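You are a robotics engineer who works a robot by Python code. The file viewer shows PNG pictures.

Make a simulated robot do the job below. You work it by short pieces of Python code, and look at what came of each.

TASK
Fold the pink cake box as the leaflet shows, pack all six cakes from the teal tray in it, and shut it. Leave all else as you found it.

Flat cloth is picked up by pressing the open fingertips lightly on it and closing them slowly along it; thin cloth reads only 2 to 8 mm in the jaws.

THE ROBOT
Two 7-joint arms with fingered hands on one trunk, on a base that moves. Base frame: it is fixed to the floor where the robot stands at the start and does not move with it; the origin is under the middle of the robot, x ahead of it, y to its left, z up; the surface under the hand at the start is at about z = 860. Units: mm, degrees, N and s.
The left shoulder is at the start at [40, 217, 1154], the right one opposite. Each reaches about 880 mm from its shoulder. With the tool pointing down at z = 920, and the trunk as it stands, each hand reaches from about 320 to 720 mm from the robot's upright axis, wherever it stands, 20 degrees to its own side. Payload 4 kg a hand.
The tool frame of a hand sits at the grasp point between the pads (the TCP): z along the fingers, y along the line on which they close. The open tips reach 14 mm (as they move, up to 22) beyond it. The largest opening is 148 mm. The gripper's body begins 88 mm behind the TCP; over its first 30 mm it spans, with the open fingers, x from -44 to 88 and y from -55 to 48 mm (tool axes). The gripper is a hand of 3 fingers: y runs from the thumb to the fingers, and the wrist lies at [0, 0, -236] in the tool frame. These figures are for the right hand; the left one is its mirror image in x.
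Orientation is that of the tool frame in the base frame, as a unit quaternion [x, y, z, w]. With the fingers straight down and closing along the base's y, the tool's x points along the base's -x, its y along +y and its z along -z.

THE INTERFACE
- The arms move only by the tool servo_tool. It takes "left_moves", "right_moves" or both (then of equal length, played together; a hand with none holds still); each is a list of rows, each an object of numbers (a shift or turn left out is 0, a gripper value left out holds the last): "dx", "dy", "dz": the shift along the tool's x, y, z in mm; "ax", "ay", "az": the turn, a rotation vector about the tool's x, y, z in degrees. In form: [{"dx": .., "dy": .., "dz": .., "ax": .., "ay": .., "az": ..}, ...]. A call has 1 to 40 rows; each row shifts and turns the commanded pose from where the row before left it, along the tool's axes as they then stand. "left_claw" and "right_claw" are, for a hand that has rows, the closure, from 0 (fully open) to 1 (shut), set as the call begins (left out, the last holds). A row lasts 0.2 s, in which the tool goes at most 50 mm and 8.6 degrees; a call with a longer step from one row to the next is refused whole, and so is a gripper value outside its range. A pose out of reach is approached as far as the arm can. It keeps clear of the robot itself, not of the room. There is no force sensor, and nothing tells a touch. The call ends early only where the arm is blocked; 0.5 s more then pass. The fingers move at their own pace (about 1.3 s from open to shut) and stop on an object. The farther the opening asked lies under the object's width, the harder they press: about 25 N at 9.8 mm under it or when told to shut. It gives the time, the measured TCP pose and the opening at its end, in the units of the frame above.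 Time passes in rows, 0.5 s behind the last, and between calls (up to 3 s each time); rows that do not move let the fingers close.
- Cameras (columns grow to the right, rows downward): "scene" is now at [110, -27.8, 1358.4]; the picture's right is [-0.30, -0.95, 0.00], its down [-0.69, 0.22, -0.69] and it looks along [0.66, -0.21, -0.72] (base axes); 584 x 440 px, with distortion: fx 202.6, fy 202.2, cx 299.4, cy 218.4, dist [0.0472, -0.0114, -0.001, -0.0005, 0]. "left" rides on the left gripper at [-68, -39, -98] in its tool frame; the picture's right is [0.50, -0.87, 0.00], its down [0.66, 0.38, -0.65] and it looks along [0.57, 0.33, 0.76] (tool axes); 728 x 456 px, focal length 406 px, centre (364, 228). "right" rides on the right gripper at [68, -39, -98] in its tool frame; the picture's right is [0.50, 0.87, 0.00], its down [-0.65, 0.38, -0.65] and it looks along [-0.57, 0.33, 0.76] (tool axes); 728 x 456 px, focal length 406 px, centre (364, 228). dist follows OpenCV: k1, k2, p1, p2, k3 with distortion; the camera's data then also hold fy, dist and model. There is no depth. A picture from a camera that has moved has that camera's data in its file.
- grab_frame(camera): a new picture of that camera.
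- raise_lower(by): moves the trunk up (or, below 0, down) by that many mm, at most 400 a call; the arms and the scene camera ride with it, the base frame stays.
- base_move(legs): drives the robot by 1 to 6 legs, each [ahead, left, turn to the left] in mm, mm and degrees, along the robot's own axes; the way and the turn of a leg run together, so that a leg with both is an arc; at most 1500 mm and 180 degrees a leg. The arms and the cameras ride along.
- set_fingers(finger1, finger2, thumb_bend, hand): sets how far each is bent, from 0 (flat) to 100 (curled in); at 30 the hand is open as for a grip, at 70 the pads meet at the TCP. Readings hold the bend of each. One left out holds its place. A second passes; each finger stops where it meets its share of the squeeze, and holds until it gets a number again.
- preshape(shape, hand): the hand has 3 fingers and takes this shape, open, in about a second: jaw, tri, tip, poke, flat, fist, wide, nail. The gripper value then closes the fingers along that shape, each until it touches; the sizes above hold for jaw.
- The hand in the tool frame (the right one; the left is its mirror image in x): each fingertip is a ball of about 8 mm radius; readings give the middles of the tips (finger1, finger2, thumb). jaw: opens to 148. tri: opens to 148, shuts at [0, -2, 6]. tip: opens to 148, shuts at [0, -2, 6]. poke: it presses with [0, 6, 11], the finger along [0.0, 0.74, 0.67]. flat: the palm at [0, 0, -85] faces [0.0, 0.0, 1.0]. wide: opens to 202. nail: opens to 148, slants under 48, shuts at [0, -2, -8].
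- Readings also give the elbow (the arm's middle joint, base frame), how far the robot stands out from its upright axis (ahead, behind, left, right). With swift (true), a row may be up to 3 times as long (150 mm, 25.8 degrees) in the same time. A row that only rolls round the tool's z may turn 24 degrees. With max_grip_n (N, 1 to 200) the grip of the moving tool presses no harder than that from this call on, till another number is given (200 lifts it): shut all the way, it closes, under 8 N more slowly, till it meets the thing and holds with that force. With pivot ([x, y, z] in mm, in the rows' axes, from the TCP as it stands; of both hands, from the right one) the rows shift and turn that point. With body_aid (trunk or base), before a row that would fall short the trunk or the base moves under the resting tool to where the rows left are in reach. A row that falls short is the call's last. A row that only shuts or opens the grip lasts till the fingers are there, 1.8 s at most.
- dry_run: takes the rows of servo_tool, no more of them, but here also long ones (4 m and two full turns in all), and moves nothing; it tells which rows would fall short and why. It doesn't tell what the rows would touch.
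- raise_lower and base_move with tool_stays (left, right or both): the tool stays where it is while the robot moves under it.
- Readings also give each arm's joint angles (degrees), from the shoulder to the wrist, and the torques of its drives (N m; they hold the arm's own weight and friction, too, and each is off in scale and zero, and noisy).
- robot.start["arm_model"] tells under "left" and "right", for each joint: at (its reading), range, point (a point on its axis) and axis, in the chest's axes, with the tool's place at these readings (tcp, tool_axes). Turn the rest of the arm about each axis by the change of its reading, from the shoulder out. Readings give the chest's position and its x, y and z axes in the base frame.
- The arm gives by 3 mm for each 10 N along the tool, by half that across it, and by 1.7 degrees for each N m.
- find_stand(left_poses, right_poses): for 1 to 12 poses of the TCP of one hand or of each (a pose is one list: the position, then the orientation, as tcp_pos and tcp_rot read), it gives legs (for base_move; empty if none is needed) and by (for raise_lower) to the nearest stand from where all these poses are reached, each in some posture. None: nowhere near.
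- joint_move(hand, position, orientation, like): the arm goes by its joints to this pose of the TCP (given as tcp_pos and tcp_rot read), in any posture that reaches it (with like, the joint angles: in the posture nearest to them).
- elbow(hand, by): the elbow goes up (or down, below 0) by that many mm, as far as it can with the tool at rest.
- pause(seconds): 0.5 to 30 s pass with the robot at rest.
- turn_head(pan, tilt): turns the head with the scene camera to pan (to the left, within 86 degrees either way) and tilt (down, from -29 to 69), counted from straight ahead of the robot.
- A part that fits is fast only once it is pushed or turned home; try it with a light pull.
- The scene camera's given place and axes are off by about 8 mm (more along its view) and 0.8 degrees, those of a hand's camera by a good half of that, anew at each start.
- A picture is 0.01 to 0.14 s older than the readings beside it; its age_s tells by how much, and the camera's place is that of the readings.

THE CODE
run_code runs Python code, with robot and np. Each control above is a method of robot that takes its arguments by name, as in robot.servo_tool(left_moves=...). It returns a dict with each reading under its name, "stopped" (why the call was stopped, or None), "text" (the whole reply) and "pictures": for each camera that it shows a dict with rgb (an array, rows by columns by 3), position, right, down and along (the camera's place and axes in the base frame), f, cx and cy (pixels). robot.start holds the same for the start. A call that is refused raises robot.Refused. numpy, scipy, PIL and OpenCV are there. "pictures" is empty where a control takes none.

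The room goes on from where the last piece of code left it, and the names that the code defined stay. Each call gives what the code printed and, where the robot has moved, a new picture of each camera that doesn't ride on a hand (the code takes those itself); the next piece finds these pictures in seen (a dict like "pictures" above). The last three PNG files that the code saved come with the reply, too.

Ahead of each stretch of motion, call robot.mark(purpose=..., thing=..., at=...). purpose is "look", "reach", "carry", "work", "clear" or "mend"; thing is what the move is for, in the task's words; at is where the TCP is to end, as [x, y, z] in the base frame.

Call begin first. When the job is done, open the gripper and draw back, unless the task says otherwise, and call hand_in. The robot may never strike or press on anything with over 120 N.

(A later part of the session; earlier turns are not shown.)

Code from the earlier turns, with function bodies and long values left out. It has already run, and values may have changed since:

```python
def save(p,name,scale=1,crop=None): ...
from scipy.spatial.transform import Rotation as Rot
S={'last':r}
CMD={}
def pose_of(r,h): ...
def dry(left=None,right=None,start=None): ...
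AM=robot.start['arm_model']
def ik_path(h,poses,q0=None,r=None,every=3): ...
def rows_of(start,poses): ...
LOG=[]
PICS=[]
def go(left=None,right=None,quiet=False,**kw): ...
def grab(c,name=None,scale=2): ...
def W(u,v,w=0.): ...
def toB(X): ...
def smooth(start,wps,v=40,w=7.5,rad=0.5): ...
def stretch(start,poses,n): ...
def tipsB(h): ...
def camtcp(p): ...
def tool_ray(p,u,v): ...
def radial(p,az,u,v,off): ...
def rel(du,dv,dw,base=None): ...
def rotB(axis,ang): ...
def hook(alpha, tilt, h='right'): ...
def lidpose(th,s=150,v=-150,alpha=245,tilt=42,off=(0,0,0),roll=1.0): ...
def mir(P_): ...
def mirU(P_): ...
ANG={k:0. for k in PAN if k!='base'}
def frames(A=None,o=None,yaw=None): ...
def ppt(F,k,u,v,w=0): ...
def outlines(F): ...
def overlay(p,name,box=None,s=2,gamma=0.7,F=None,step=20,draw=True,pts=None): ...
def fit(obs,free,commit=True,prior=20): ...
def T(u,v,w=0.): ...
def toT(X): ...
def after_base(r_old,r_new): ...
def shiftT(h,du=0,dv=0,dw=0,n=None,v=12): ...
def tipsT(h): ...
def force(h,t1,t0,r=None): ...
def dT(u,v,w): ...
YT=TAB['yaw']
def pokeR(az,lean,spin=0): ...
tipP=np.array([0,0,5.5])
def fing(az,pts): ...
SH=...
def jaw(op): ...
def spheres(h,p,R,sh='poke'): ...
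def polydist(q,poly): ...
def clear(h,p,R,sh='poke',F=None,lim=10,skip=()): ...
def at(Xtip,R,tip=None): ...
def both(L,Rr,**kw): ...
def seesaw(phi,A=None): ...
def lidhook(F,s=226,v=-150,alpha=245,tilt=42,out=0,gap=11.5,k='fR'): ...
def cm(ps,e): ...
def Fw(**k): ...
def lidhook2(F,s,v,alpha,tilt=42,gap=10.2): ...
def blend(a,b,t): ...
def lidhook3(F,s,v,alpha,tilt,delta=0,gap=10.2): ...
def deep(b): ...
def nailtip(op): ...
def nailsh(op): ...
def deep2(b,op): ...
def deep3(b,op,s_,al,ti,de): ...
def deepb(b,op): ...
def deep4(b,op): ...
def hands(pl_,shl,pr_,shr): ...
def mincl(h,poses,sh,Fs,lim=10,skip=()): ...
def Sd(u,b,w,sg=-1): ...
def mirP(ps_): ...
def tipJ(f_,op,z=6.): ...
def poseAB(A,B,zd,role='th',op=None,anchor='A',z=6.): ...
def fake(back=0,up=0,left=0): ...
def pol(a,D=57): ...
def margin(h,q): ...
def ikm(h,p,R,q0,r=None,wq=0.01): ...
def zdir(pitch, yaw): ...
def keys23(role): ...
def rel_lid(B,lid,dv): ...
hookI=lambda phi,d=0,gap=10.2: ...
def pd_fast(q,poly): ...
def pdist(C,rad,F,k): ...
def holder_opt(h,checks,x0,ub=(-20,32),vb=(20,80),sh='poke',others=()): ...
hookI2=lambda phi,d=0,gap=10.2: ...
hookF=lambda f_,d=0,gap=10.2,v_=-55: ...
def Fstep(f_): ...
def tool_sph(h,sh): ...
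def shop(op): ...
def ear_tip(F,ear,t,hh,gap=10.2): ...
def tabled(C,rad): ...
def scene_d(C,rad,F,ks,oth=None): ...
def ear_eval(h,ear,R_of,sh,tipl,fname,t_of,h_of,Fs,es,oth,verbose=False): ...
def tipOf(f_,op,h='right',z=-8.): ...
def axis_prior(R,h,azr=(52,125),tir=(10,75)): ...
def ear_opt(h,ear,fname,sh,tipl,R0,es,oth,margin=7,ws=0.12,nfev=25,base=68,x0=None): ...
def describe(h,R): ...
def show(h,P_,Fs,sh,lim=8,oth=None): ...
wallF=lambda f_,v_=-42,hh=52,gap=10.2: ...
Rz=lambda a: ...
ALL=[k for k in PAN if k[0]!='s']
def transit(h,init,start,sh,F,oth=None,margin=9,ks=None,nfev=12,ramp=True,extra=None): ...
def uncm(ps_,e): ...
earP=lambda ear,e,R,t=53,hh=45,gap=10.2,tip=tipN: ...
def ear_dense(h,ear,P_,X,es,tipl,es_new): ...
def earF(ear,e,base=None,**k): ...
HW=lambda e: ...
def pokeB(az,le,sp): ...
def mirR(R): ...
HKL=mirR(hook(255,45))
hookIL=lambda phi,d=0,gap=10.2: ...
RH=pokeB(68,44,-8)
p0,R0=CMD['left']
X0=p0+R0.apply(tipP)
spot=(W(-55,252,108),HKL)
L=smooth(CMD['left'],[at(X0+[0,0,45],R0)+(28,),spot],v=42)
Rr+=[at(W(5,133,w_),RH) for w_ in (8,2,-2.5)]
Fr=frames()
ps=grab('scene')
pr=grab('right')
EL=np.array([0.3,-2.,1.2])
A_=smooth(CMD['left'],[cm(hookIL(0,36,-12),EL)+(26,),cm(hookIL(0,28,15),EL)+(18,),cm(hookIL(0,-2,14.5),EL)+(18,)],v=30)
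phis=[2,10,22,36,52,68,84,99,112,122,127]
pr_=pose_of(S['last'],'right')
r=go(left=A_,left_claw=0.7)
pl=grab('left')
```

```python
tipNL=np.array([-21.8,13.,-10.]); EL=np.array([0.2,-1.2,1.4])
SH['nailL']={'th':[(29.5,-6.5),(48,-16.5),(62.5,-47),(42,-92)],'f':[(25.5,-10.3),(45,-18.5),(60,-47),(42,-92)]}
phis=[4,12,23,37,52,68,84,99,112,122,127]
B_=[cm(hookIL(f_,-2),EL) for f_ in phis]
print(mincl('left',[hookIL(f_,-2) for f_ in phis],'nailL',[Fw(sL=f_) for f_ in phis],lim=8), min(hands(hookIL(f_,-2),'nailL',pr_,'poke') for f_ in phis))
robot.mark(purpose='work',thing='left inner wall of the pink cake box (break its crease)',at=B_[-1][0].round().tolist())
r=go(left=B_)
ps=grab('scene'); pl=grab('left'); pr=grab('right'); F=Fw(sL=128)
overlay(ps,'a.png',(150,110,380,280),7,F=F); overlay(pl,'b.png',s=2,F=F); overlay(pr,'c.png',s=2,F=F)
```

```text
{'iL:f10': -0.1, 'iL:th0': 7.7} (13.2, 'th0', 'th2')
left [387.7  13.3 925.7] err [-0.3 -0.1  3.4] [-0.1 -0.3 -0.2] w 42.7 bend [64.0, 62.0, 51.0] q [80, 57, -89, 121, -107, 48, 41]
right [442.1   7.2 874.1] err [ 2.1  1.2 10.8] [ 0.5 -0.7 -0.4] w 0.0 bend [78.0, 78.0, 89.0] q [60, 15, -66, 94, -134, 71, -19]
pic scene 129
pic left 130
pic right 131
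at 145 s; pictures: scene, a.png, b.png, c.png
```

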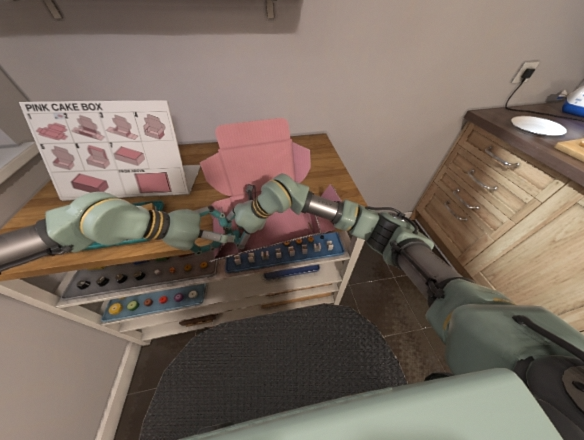

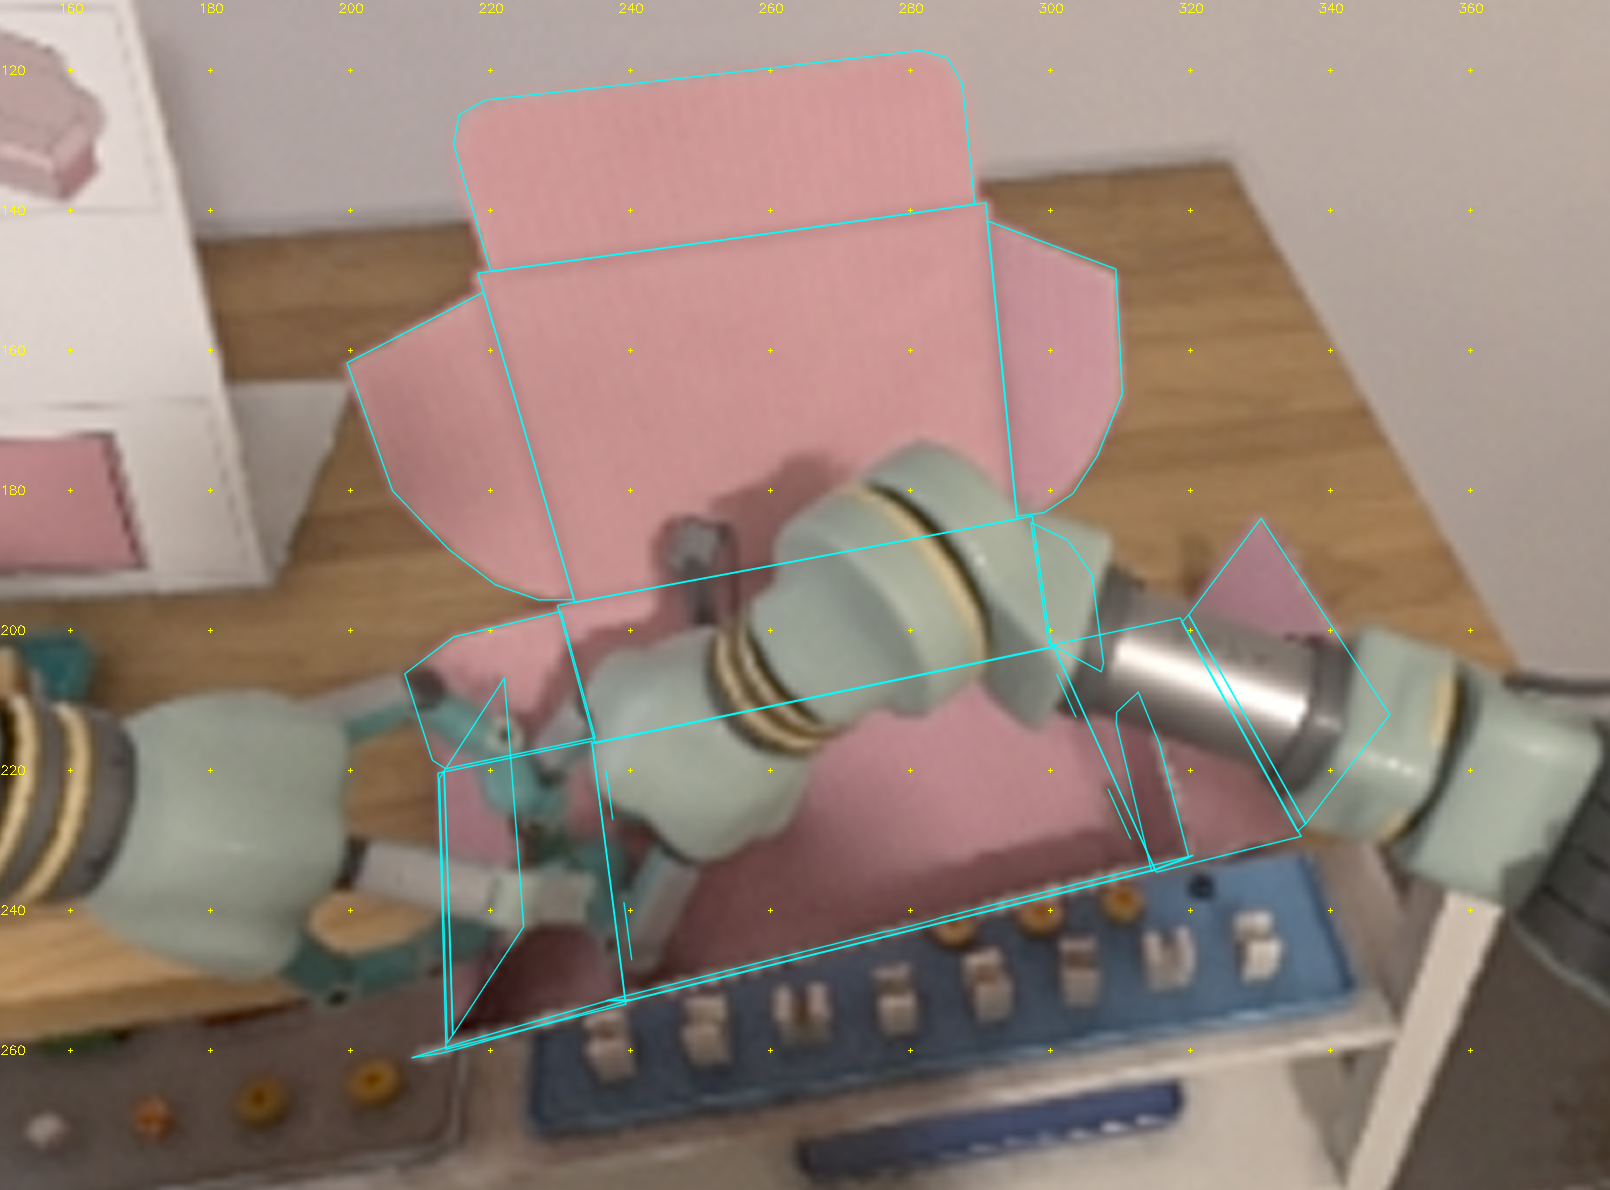

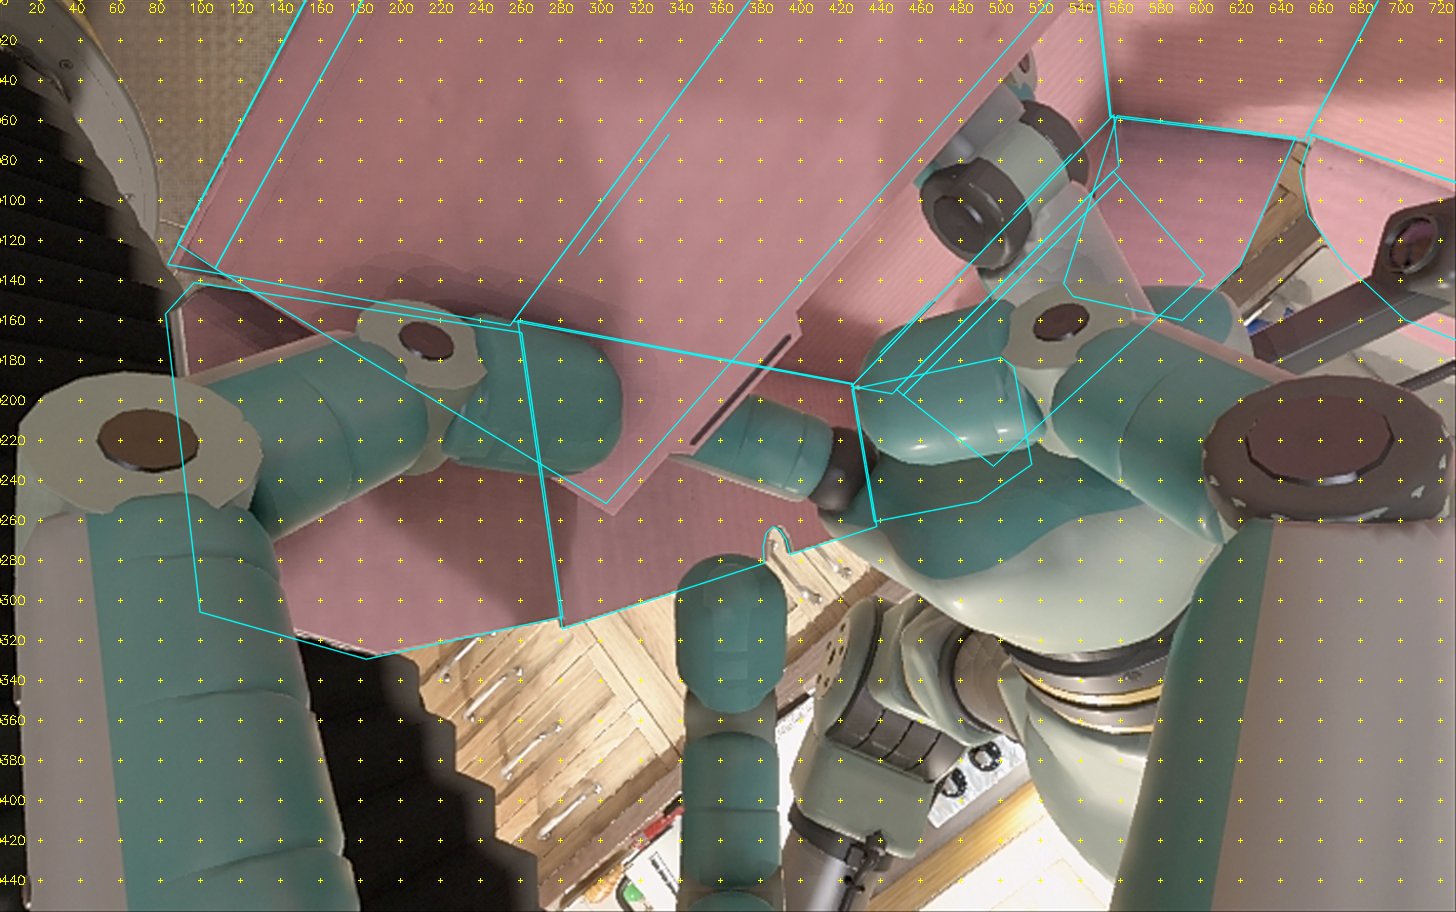

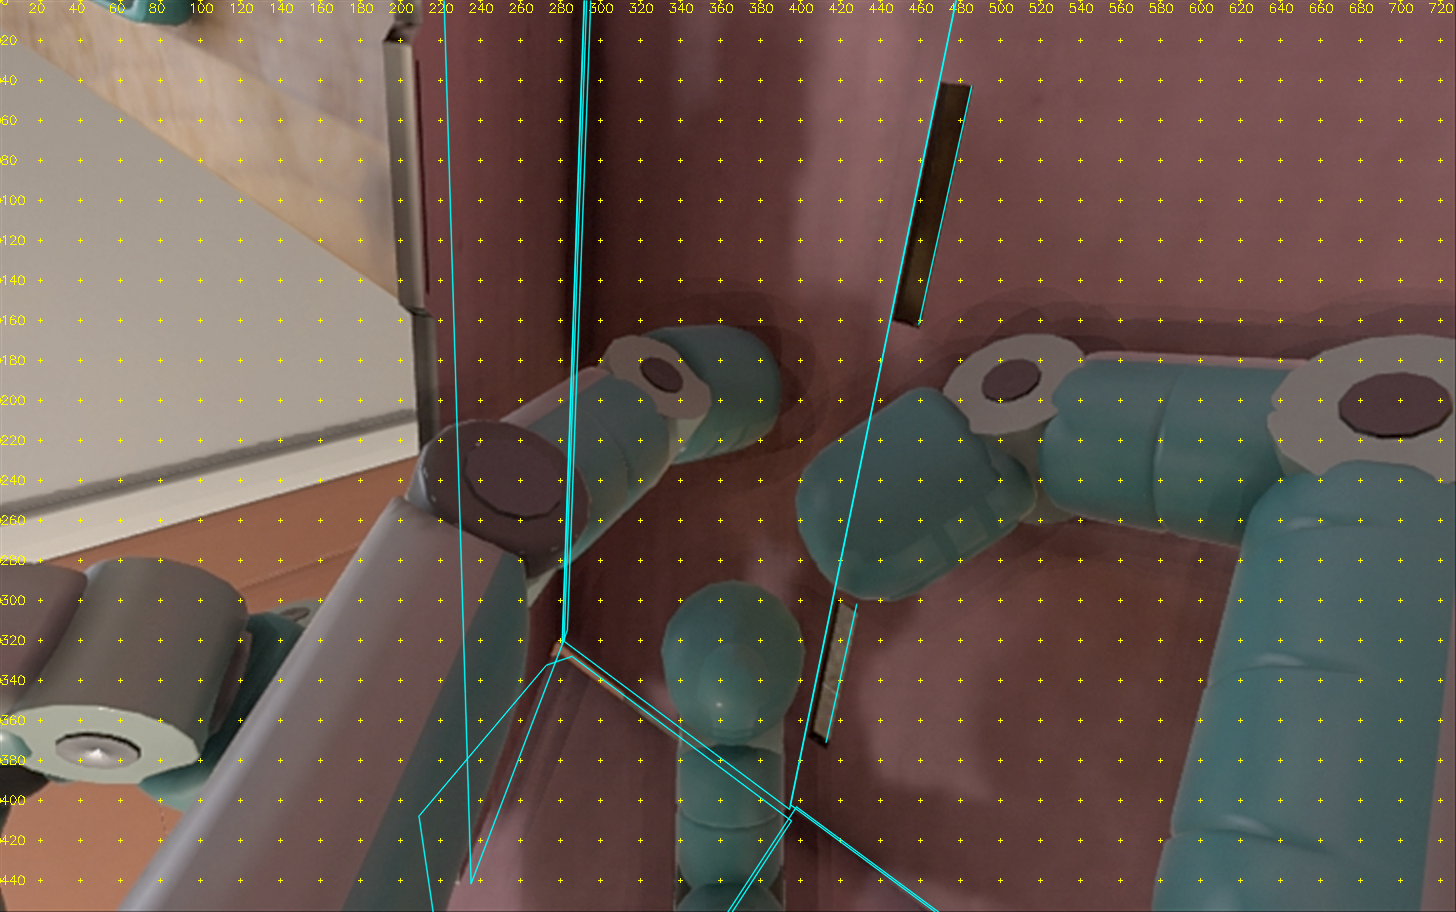

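```python
ANG.update(sL=51,iL=10,eFL=-2,eBL=0)
print(S['last']['left_fingertips'])
tipTL=np.array([0,-29.5,-6.5]); tipNL=np.array([-22.5,13.5,-9.5])
DEF=dict(x=[0,15,45,90,140,175],y=[0,14,12,2,-6,-11])
hold0=at(W(10,-45,7),pokeB(62,35,-60)); _,Ch,rh=spheres('right',*hold0,'poke'); OTH=(Ch,rh)
HT_=30; HW=lambda e: 0.03 if e<100 else 0.12
esL=[-7,5,15,29,45,63,82,102,122,138]
RES={}
for sp in (100,115):
    c,P_,X,Fs=ear_opt2('left','eFL','f1',SH['nailL'],tipNL,pokeB(-80,35,sp),esL,OTH,margin=9,ws=0.2)
    RES[('F',sp)]=(c,P_,X,Fs); print('F',sp,round(c,1),[describe('left',P_[i][1]) for i in (0,3,6,9)],X[[0,3,6,9],:2].round().tolist())
ANG['eFL']=68
for sp in (115,130):
    c,P_,X,Fs=ear_opt2('left','eBL','th',SH['nailL'],tipTL,pokeB(-85,30,sp),esL,OTH,margin=9,ws=0.2)
    RES[('B',sp)]=(c,P_,X,Fs); print('B',sp,round(c,1),[describe('left',P_[i][1]) for i in (0,3,6,9)],X[[0,3,6,9],:2].round().tolist())
ANG['eFL']=-2
```

```text
[[-24.0, 13.6, -8.9], [26.5, 14.2, -8.4], [0.2, -30.0, -7.9]]
F 100 2.5 [(-76, 39, 102), (-77, 38, 101), (-78, 37, 100), (-79, 36, 100)] [[48.0, 42.0], [53.0, 38.0], [55.0, 35.0], [56.0, 32.0]]
F 115 1.9 [(-55, 33, 88), (-59, 33, 90), (-65, 31, 92), (-69, 30, 94)] [[48.0, 37.0], [52.0, 34.0], [54.0, 32.0], [54.0, 31.0]]
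B 115 0.3 [(-107, 35, 141), (-106, 36, 140), (-107, 37, 141), (-101, 36, 138)] [[53.0, 34.0], [55.0, 33.0], [56.0, 32.0], [56.0, 31.0]]
B 130 0.3 [(-106, 38, 141), (-105, 39, 141), (-106, 39, 142), (-103, 38, 142)] [[51.0, 31.0], [53.0, 31.0], [54.0, 31.0], [55.0, 30.0]]
at 145 s; pictures: none, as the robot has not moved
```

```python
import inspect
a=grab('scene'); b=grab('left'); c=grab('right')
print(len(PICS))
overlay(PICS[-3],'s.png',(150,110,380,280),7,F=Fw(sL=127))
save(PICS[-2],'l.png') if False else None
from PIL import Image
Image.fromarray(PICS[-2]['rgb']).resize((1456,912)).save('l.png'); Image.fromarray(PICS[-1]['rgb']).resize((1456,912)).save('r.png')
```

```text
pic scene 132
pic left 133
pic right 134
135
at 145 s; pictures: s.png, l.png, r.png
```

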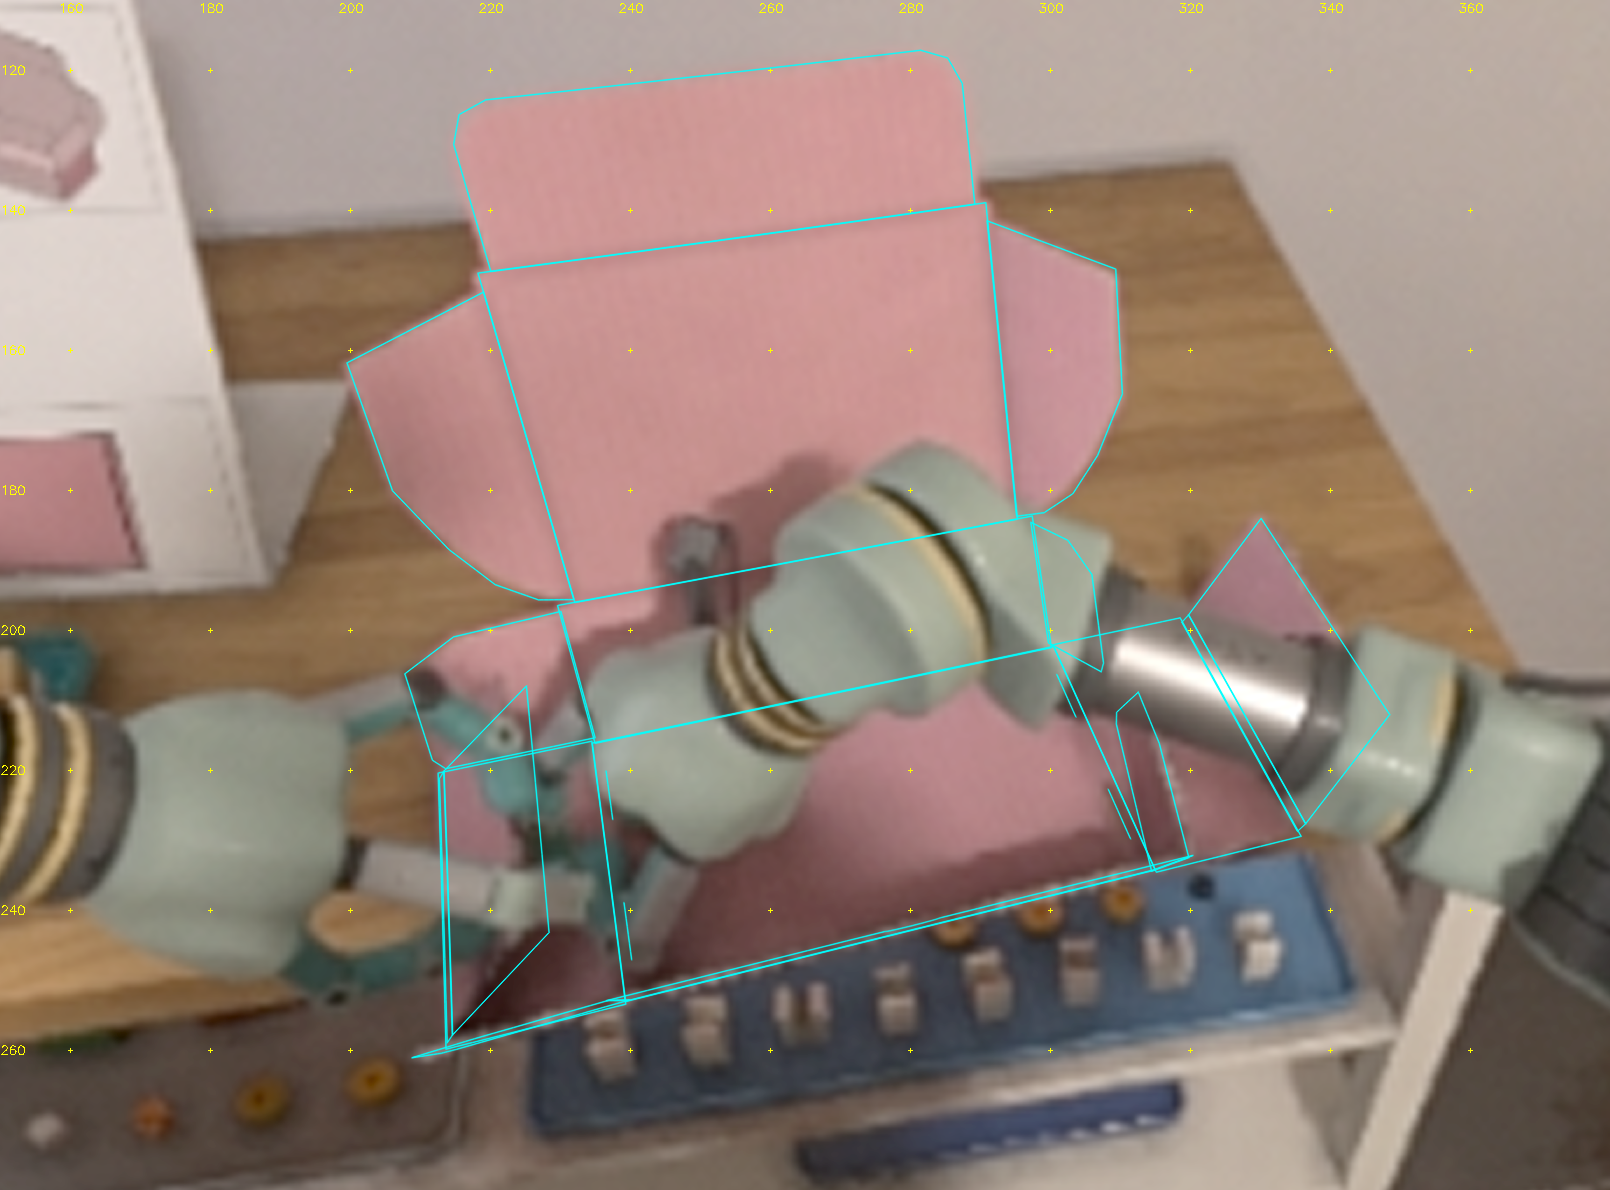

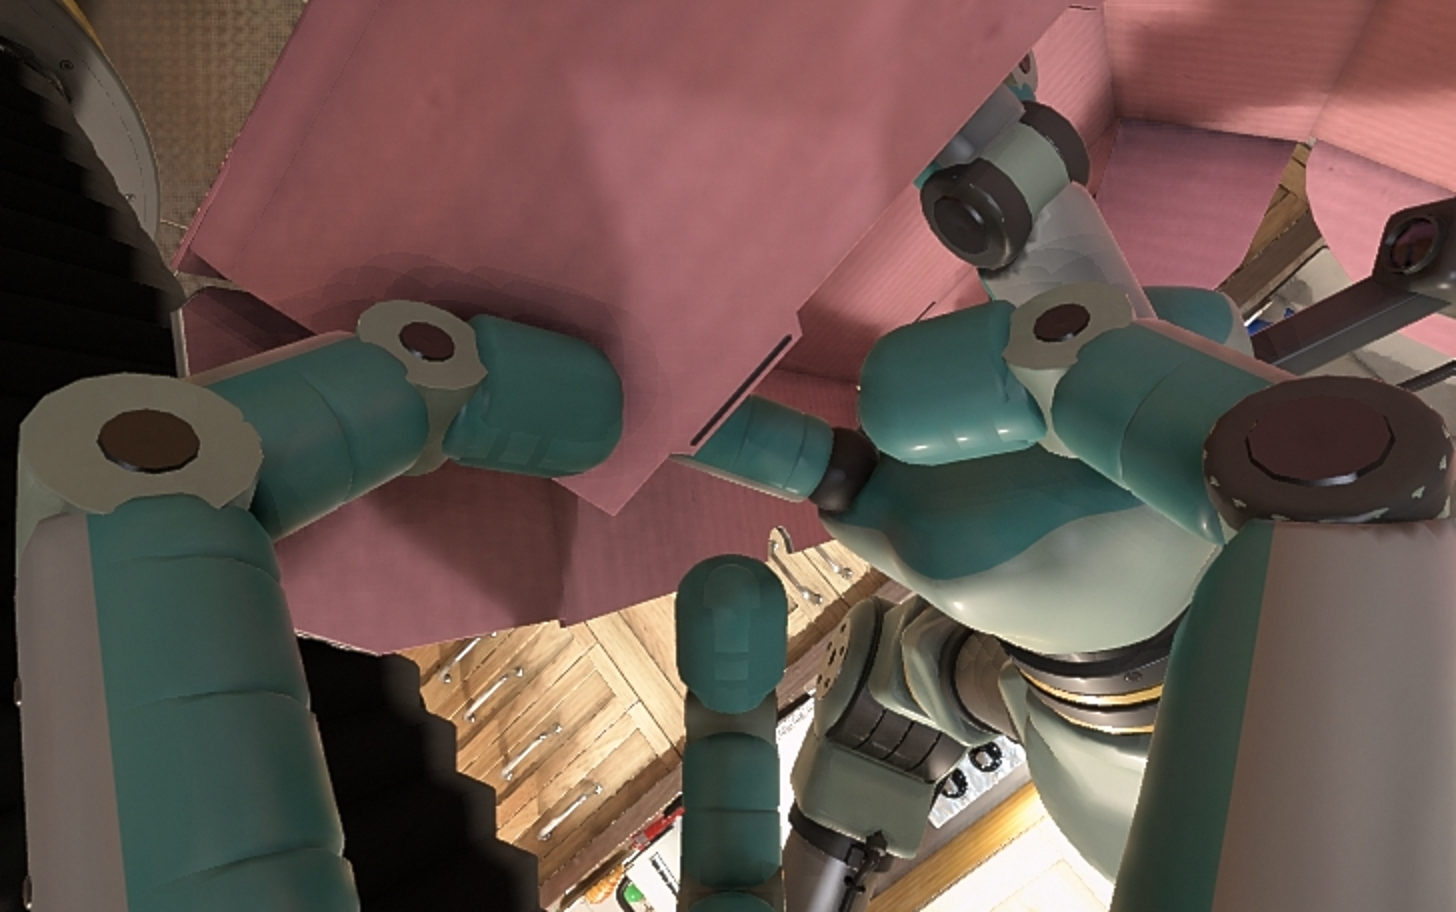

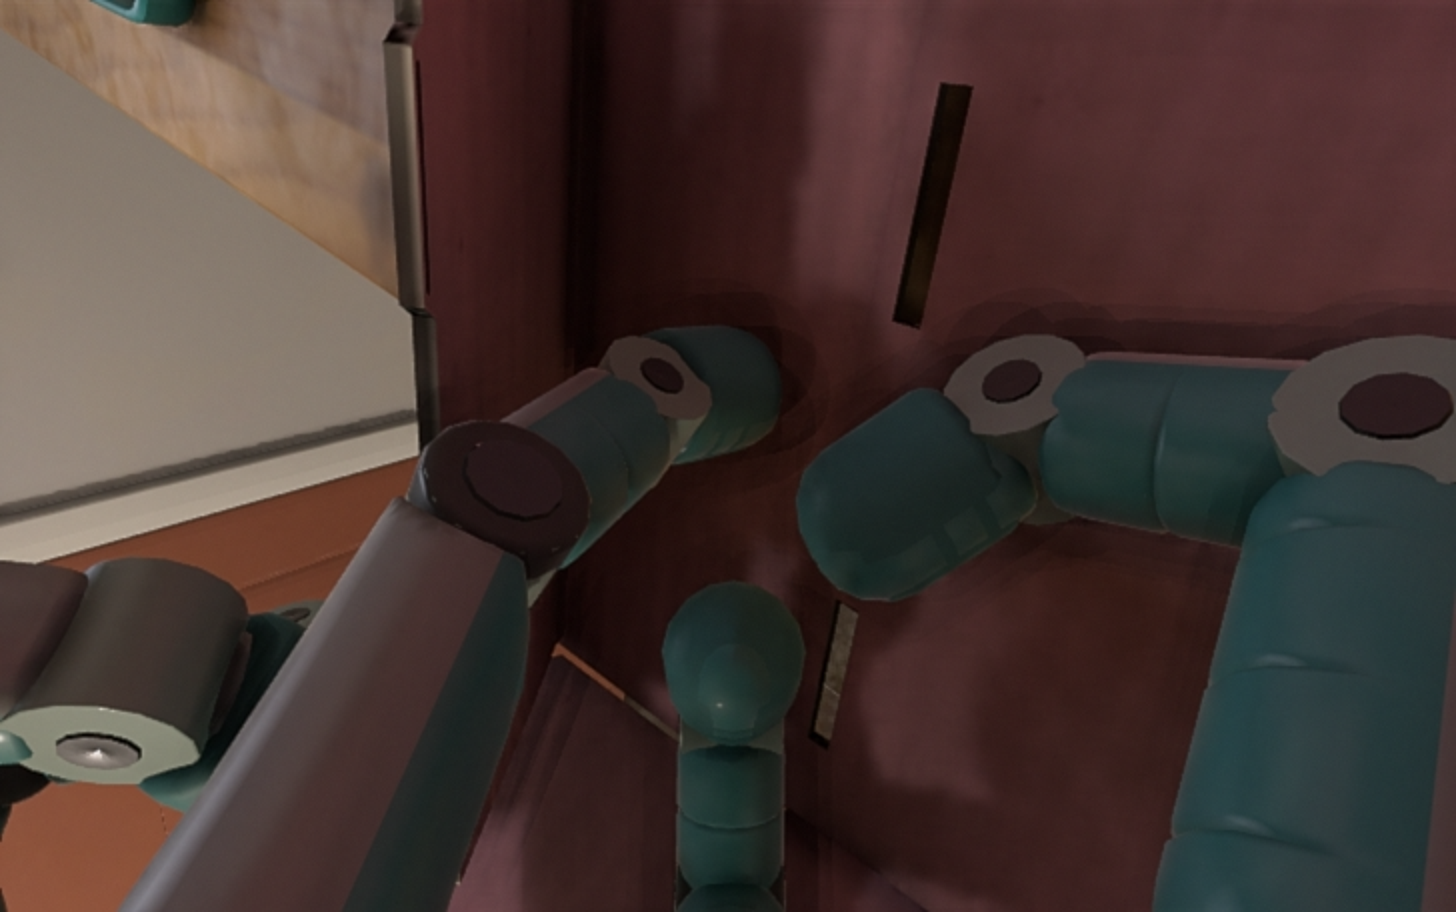

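```python
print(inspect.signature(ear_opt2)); print(ALL, YT)
chk=[(Fw(),['F','B','lid','eFR','eBR','fR','iR','tuck']),
     (Fw(F=72,B=76),['F','B','lid','eFR','eBR','fR','tuck']),
     (Fw(F=92,B=90),['F','B','lid','eFR','eBR','fR','tuck']),
     (Fw(F=48,B=50),['eFR','eBR']),
     (Fw(oL=90,sL=80,iL=10),['iL']),(Fw(oL=90,sL=90,iL=30),['iL']),(Fw(oL=90,sL=90,iL=55),['iL'])]
oth=[(p_,'nailL') for p_ in RES[('F',115)][1][5:]+RES[('B',130)][1][5:]]
for k in RES: print(k,round(RES[k][0],1),[describe('left',p_[1]) for p_ in RES[k][1]], RES[k][2].round(0).tolist())
HX={}
for x0 in ([0,-20,69,35,-60],[0,-20,69,35,0],[0,-20,69,35,-120],[0,-20,69,35,60],[0,-20,69,35,180]):
    HX[x0[4]]=holder_opt('right',chk,np.array(x0,float),ub=(-20,20),vb=(-40,10),others=oth)
```

```text
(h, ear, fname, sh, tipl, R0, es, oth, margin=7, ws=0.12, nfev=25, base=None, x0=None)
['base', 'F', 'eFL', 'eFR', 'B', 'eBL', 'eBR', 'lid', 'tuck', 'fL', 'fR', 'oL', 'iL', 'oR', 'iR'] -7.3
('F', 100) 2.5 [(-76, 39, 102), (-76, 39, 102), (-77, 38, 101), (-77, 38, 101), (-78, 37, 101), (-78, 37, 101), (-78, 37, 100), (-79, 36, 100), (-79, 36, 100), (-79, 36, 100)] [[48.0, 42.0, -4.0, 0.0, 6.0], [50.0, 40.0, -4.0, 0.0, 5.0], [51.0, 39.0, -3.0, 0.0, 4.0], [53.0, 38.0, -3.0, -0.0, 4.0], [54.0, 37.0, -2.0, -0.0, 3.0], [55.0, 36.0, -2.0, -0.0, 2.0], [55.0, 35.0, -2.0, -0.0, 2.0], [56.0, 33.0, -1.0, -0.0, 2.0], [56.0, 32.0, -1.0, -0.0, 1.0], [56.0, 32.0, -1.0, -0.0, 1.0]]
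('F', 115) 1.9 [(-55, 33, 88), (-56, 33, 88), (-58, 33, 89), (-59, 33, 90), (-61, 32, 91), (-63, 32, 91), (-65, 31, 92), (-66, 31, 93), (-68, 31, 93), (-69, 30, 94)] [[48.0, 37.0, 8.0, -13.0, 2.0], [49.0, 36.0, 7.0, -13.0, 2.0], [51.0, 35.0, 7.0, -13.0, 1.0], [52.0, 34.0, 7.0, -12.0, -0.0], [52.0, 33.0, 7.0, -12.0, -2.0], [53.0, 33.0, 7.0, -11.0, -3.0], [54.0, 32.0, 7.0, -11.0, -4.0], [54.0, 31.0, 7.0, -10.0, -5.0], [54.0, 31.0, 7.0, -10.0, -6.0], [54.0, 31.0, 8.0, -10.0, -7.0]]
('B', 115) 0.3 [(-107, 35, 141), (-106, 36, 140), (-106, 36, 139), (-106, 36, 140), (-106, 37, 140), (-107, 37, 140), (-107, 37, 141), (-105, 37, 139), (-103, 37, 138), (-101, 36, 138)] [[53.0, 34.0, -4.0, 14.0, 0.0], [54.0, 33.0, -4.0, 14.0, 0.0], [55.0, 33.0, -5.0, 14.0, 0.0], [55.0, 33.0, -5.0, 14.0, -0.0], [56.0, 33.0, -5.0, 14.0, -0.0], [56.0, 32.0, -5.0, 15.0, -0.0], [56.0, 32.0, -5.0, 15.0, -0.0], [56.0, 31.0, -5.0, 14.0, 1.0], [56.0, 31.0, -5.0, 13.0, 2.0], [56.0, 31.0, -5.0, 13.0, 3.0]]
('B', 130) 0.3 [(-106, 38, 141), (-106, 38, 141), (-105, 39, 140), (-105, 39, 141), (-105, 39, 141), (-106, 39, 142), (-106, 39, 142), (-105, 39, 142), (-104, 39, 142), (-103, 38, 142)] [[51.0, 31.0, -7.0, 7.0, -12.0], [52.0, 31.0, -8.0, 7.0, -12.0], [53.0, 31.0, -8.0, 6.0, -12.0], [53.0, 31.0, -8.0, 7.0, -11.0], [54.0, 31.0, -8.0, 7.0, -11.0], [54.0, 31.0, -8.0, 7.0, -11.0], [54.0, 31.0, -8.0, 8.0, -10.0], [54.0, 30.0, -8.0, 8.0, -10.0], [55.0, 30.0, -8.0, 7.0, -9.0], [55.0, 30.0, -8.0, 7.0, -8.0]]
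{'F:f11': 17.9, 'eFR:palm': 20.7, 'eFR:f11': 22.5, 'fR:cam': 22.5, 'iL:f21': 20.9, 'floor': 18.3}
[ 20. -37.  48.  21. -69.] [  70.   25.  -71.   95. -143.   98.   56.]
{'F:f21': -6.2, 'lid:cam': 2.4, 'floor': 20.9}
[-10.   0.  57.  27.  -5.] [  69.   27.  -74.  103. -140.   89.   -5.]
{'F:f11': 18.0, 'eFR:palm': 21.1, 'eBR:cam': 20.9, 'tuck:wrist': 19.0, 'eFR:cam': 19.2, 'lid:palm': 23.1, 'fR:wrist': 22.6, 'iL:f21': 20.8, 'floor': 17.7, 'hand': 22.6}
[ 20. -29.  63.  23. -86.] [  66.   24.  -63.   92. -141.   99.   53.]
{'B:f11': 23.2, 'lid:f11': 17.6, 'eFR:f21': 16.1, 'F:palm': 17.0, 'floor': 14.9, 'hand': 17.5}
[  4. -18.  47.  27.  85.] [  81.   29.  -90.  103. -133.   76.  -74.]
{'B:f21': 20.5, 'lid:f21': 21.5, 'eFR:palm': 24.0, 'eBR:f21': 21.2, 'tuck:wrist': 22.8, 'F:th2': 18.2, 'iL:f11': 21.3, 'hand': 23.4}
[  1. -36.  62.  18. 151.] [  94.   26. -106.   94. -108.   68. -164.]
at 145 s; pictures: none, as the robot has not moved
```

```python
print(AM['right']['range'])
hx=np.array([17,-29,60,23,-80.]); RH=pokeR(*hx[2:]); 
hold=lambda w,u=hx[0],v=hx[1]: at(W(u,v,w),RH)
nm_,C_,r_=spheres('right',*hold(7),'poke'); OTH=(C_,r_)
for F,ks in chk: print({k:round(float(pdist(C_,r_,F,k).min()),1) for k in ks})
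esL=[-7,5,15,29,45,63,82,102,122,138]
for k in RES:
    print(k,[hands(p_,'nailL',hold(7),'poke')[0] for p_ in RES[k][1]])
    print(mincl('left',RES[k][1],'nailL',RES[k][3],lim=9))
    ik_path('left',RES[k][1],every=9)
```

```text
[[-66.0, 170.0], [-23.0, 147.0], [-147.0, 147.0], [2.0, 144.0], [-164.0, 164.0], [-164.0, 164.0], [-172.0, 172.0]]
{'F': 32.8, 'B': 45.9, 'lid': 66.1, 'eFR': 20.4, 'eBR': 27.8, 'fR': 75.3, 'iR': 54.5, 'tuck': 137.3}
{'F': 27.7, 'B': 44.6, 'lid': 50.2, 'eFR': 20.4, 'eBR': 20.6, 'fR': 51.1, 'tuck': 82.1}
{'F': 17.1, 'B': 33.0, 'lid': 25.5, 'eFR': 24.9, 'eBR': 25.7, 'fR': 24.2, 'tuck': 23.8}
{'eFR': 22.8, 'eBR': 32.3}
{'iL': 19.0}
{'iL': 43.1}
{'iL': 71.0}
('F', 100) [124.4, 119.8, 112.7, 105.3, 94.4, 80.9, 65.6, 50.3, 39.0, 36.3]
{'eFL:f10': -1.1, 'eFL:f20': 7.9, 'iL:th1': 9.0, 'iL:th2': 8.8, 'eFL:f11': 0.6}
0 [  73.   58.  -85.  127. -118.   57.   87.] 0.0 [ 216.  429. 1092.]
9 [  81.   40.  -86.  112. -114.   64.   83.] 0.0 [ 287.  341. 1109.]
('F', 115) [118.0, 113.3, 106.4, 99.1, 88.4, 75.0, 59.6, 44.3, 34.3, 33.4]
{'eFL:f10': -1.0, 'eFL:f20': 8.2, 'iL:th1': 8.9, 'iL:th2': 8.9, 'eFL:f11': -0.1}
0 [  73.   53.  -83.  134. -143.   76.  103.] 0.0 [ 236.  406. 1082.]
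9 [  80.   37.  -83.  114. -126.   77.   88.] 0.0 [ 295.  323. 1102.]
('B', 115) [123.5, 118.3, 111.3, 103.7, 92.7, 79.2, 64.0, 47.8, 35.4, 31.7]
{'eBL:th0': -0.1, 'eBL:f20': 8.8, 'iL:f11': 8.9, 'iL:f12': 8.9, 'fL:palm': 9.0, 'eFL:f10': 8.9, 'eFL:f11': 8.9, 'eBL:th1': -0.1}
0 [ 83.  31. -89.  58. -86.  90.  35.] 0.0 [ 312.  286. 1111.]
9 [ 83.  31. -85.  79. -90.  78.  63.] 0.0 [ 313.  284. 1114.]
('B', 130) [123.4, 118.4, 111.7, 104.4, 93.8, 80.6, 65.8, 50.8, 39.1, 35.6]
{'eBL:th0': -0.1, 'eBL:f20': 8.9, 'iL:f12': 8.9, 'fL:palm': 9.0, 'eFL:f10': 8.9, 'eFL:f11': 8.9, 'eBL:th1': -0.1}
0 [ 81.  31. -87.  57. -84.  90.  35.] 0.0 [ 310.  289. 1105.]
9 [ 82.  31. -84.  77. -88.  79.  62.] 0.0 [ 312.  285. 1110.]
at 145 s; pictures: none, as the robot has not moved
```

```python
arc=[hookIL(p_,-2) for p_ in (122,110,96,82,68,56)]
PF=RES[('F',100)]; 
e0=at(ear_tip(Fw(),'eFL',48,42,gap=17),PF[1][0][1],tipNL)
print(toB(e0[0]+e0[1].apply(tipNL)), toB(arc[-1][0]+arc[-1][1].apply(tipNL)))
Rm=lambda a,b,s: a*Rot.from_rotvec((a.inv()*b).as_rotvec()*s)
w1=at(W(-80,244,32),Rm(HKL,e0[1],0.25),tipNL); w2=at(W(-122,208,24),Rm(HKL,e0[1],0.7),tipNL)
init=smooth(arc[-1],[w1,w2,e0],v=26,w=7)
TR=transit('left',init,arc[-1],'nailL',Fw(),oth=None,margin=9)
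print([toB(p_[0]+p_[1].apply(tipNL)).round().tolist() for p_ in TR])
print(mincl('left',arc,'nailL',[Fw(sL=max(p_,51)) for p_ in (122,110,96,82,68,56)],lim=8))
ik_path('left',arc+TR,every=4)
# right hop
st=CMD['right']; ERR=np.array([-1.5,1,1.2])
up=at(W(6,118,30),st[1]); mid=at(W(12,50,38),Rm(st[1],RH,0.5)); dn=hold(20)
initR=smooth(at(W(5,133,7),st[1]),[up,mid,dn],v=26,w=7)
print(len(initR),mincl('right',initR,'poke',Fw(),lim=16))
ik_path('right',initR,every=4)
```

```text
[-114.55731494  161.39142805   24.3173221 ] [-55.         218.97524357  47.22127862]
rows 7 max 35 9.3 {'iL': (-0.8, 'f10', 1), 'eFL': (3.6, 'f20', 7)}
[[-67.0, 238.0, 53.0], [-88.0, 257.0, 53.0], [-107.0, 252.0, 56.0], [-123.0, 237.0, 57.0], [-130.0, 214.0, 51.0], [-123.0, 181.0, 39.0], [-115.0, 161.0, 24.0]]
{'iL:f10': -0.3}
0 [  80.   56.  -89.  120. -107.   48.   41.] 0.0 [ 227.  422. 1112.]
4 [ 79.  64. -88. 119. -97.  49.  28.] 0.0 [ 192.  454. 1118.]
8 [  79.   74.  -88.  132. -111.   51.   51.] 0.0 [ 138.  490. 1129.]
12 [  73.   58.  -85.  127. -119.   57.   88.] 0.0 [ 215.  430. 1091.]
15 {'base:th0': 11.7, 'base:f10': 15.7, 'base:f11': 15.7, 'oL:th0': 9.2, 'table:th0': 10.9}
0 [  61.   16.  -66.   93. -132.   73.  -20.] 0.0 [ 222. -376.  992.]
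4 [  62.   19.  -63.   98. -139.   82.    2.] 0.0 [ 219. -397. 1001.]
8 [  63.   21.  -61.   99. -145.   94.   23.] 0.0 [ 217. -407. 1008.]
12 [  63.   22.  -59.   96. -148.  104.   40.] 0.0 [ 214. -417. 1013.]
14 [  64.   23.  -58.   94. -148.  107.   46.] 0.0 [ 214. -420. 1015.]
at 145 s; pictures: none, as the robot has not moved
```

```python
e0=PF[1][0]
w1=at(W(-80,246,42),Rm(HKL,e0[1],0.25),tipNL); w2=at(W(-126,216,44),Rm(HKL,e0[1],0.7),tipNL); w3=at(W(-122,178,40),e0[1],tipNL)
init=smooth(arc[-1],[w1,w2,w3,e0],v=20,w=6.5)
TR=transit('left',init,arc[-1],'nailL',Fw(),oth=None,margin=7)
print([toB(p_[0]+p_[1].apply(tipNL)).round().tolist() for p_ in TR])
print(clear('left',*e0,'nailL',lim=14))
```

```text
rows 9 max 22 6.8 {'iL': (-2.8, 'f10', 1), 'eFL': (2.1, 'f10', 8)}
[[-62.0, 229.0, 50.0], [-77.0, 244.0, 52.0], [-92.0, 243.0, 56.0], [-109.0, 232.0, 58.0], [-124.0, 220.0, 58.0], [-128.0, 203.0, 54.0], [-125.0, 183.0, 47.0], [-118.0, 167.0, 35.0], [-112.0, 160.0, 25.0]]
{'F:f20': 12.4, 'eFL:f10': 3.1, 'eFL:f20': 6.6, 'iL:th1': 9.0, 'iL:th2': 8.8}
at 145 s; pictures: none, as the robot has not moved
```

```python
for ph in (127,117): print(ph, cm(hookIL(ph,-2),EL)[0]-CMD['left'][0])
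hookI2=lambda tot,d=-2,gap=10.2: at(ppt(Fw(sL=tot-10),'iL',-55,245+d,-gap),HKL,tipNL)
arc=[hookI2(p_) for p_ in (120,108,94,80,67,56)]
w1=at(W(-78,246,38),Rm(HKL,e0[1],0.25),tipNL); w2=at(W(-126,220,50),Rm(HKL,e0[1],0.7),tipNL); w3=at(W(-126,182,44),e0[1],tipNL)
init=smooth(arc[-1],[w1,w2,w3,e0],v=20,w=6.5)
TR=transit('left',init,arc[-1],'nailL',Fw(),oth=None,margin=6)
print([toB(p_[0]+p_[1].apply(tipNL)).round().tolist() for p_ in arc+TR])
print([round(np.linalg.norm([a['dx'],a['dy'],a['dz']])) for a in rows_of(CMD['left'],[cm(p_,EL) for p_ in arc+TR])])
```

```text
127 [ 0.12292323 -8.03647683 -3.77834338]
117 [0.14702778 0.59081039 1.46703137]
rows 10 max 20 6.0 {'iL': (2.7, 'th0', 2), 'eFL': (2.0, 'f10', 9)}
[[-55.0, 167.0, 54.0], [-55.0, 179.0, 57.0], [-55.0, 193.0, 57.0], [-55.0, 206.0, 54.0], [-55.0, 218.0, 48.0], [-55.0, 227.0, 41.0], [-61.0, 235.0, 46.0], [-74.0, 247.0, 50.0], [-89.0, 247.0, 54.0], [-104.0, 239.0, 58.0], [-119.0, 230.0, 61.0], [-127.0, 216.0, 59.0], [-127.0, 197.0, 54.0], [-124.0, 180.0, 46.0], [-116.0, 167.0, 33.0], [-112.0, 160.0, 25.0]]
[8, 12, 14, 14, 13, 11, 11, 17, 13, 15, 15, 14, 18, 19, 20, 11]
at 145 s; pictures: none, as the robot has not moved
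```

```python
Fm=earF('eFL',-7); RF0=PF[1][0][1]
e0=at(ear_tip(Fm,'eFL',48,42,gap=11.8),RF0,tipNL)
w3=at(ear_tip(Fm,'eFL',62,72,gap=13),RF0,tipNL); w2=at(W(-122,226,58),Rm(HKL,RF0,0.75),tipNL); w1=at(W(-80,250,46),Rm(HKL,RF0,0.25),tipNL)
init=smooth(arc[-1],[w1,w2,w3,e0],v=16,w=5)
TR=transit('left',init,arc[-1],'nailL',Fw(),oth=None,margin=6)
Lp=[cm(p_,EL) for p_ in arc+TR]
Rp=[cm(p_,ERR) for p_ in initR]+[cm(hold(w_),ERR) for w_ in (12,5,-1,-4)]
Rp=[CMD['right']]*4+Rp
print(len(Lp),len(Rp))
Lp=Lp[:6]+stretch(Lp[5],Lp[6:],len(Rp)-8)
print(min(hands(uncm(a,EL),'nailL',b,'poke') for a,b in zip(Lp+[Lp[-1]]*2,Rp)))
robot.mark(purpose='reach',thing='left front ear of the pink cake box (right fingertip to the box floor)',at=Lp[-1][0].round().tolist())
r=go(Lp,Rp)
a=grab('scene'); b=grab('left'); c=grab('right')
overlay(a,'s.png',(150,110,380,280),7); overlay(b,'l.png',s=2); overlay(c,'r.png',s=2)
```

```text
rows 13 max 16 4.9 {'iL': (4.2, 'th0', 2), 'eFL': (4.6, 'f20', 12)}
19 23
(23.1, 'th0', 'th2')
left [344.9  20.9 889.7] err [-0.2 -1.5 -0.4] [-0.1 -0.1 -0.2] w 42.9 bend [62.0, 62.0, 51.0] q [77, 58, -90, 128, -118, 54, 90]
right [ 459.3 -156.7  876.8] err [ 6.1 -1.5 15.1] [ 0.5 -1.  -0.5] w 0.0 bend [78.0, 78.0, 90.0] q [64, 24, -60, 95, -146, 103, 49]
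pic scene 135
pic left 136
pic right 137
at 150 s; pictures: scene, s.png, l.png, r.png
```

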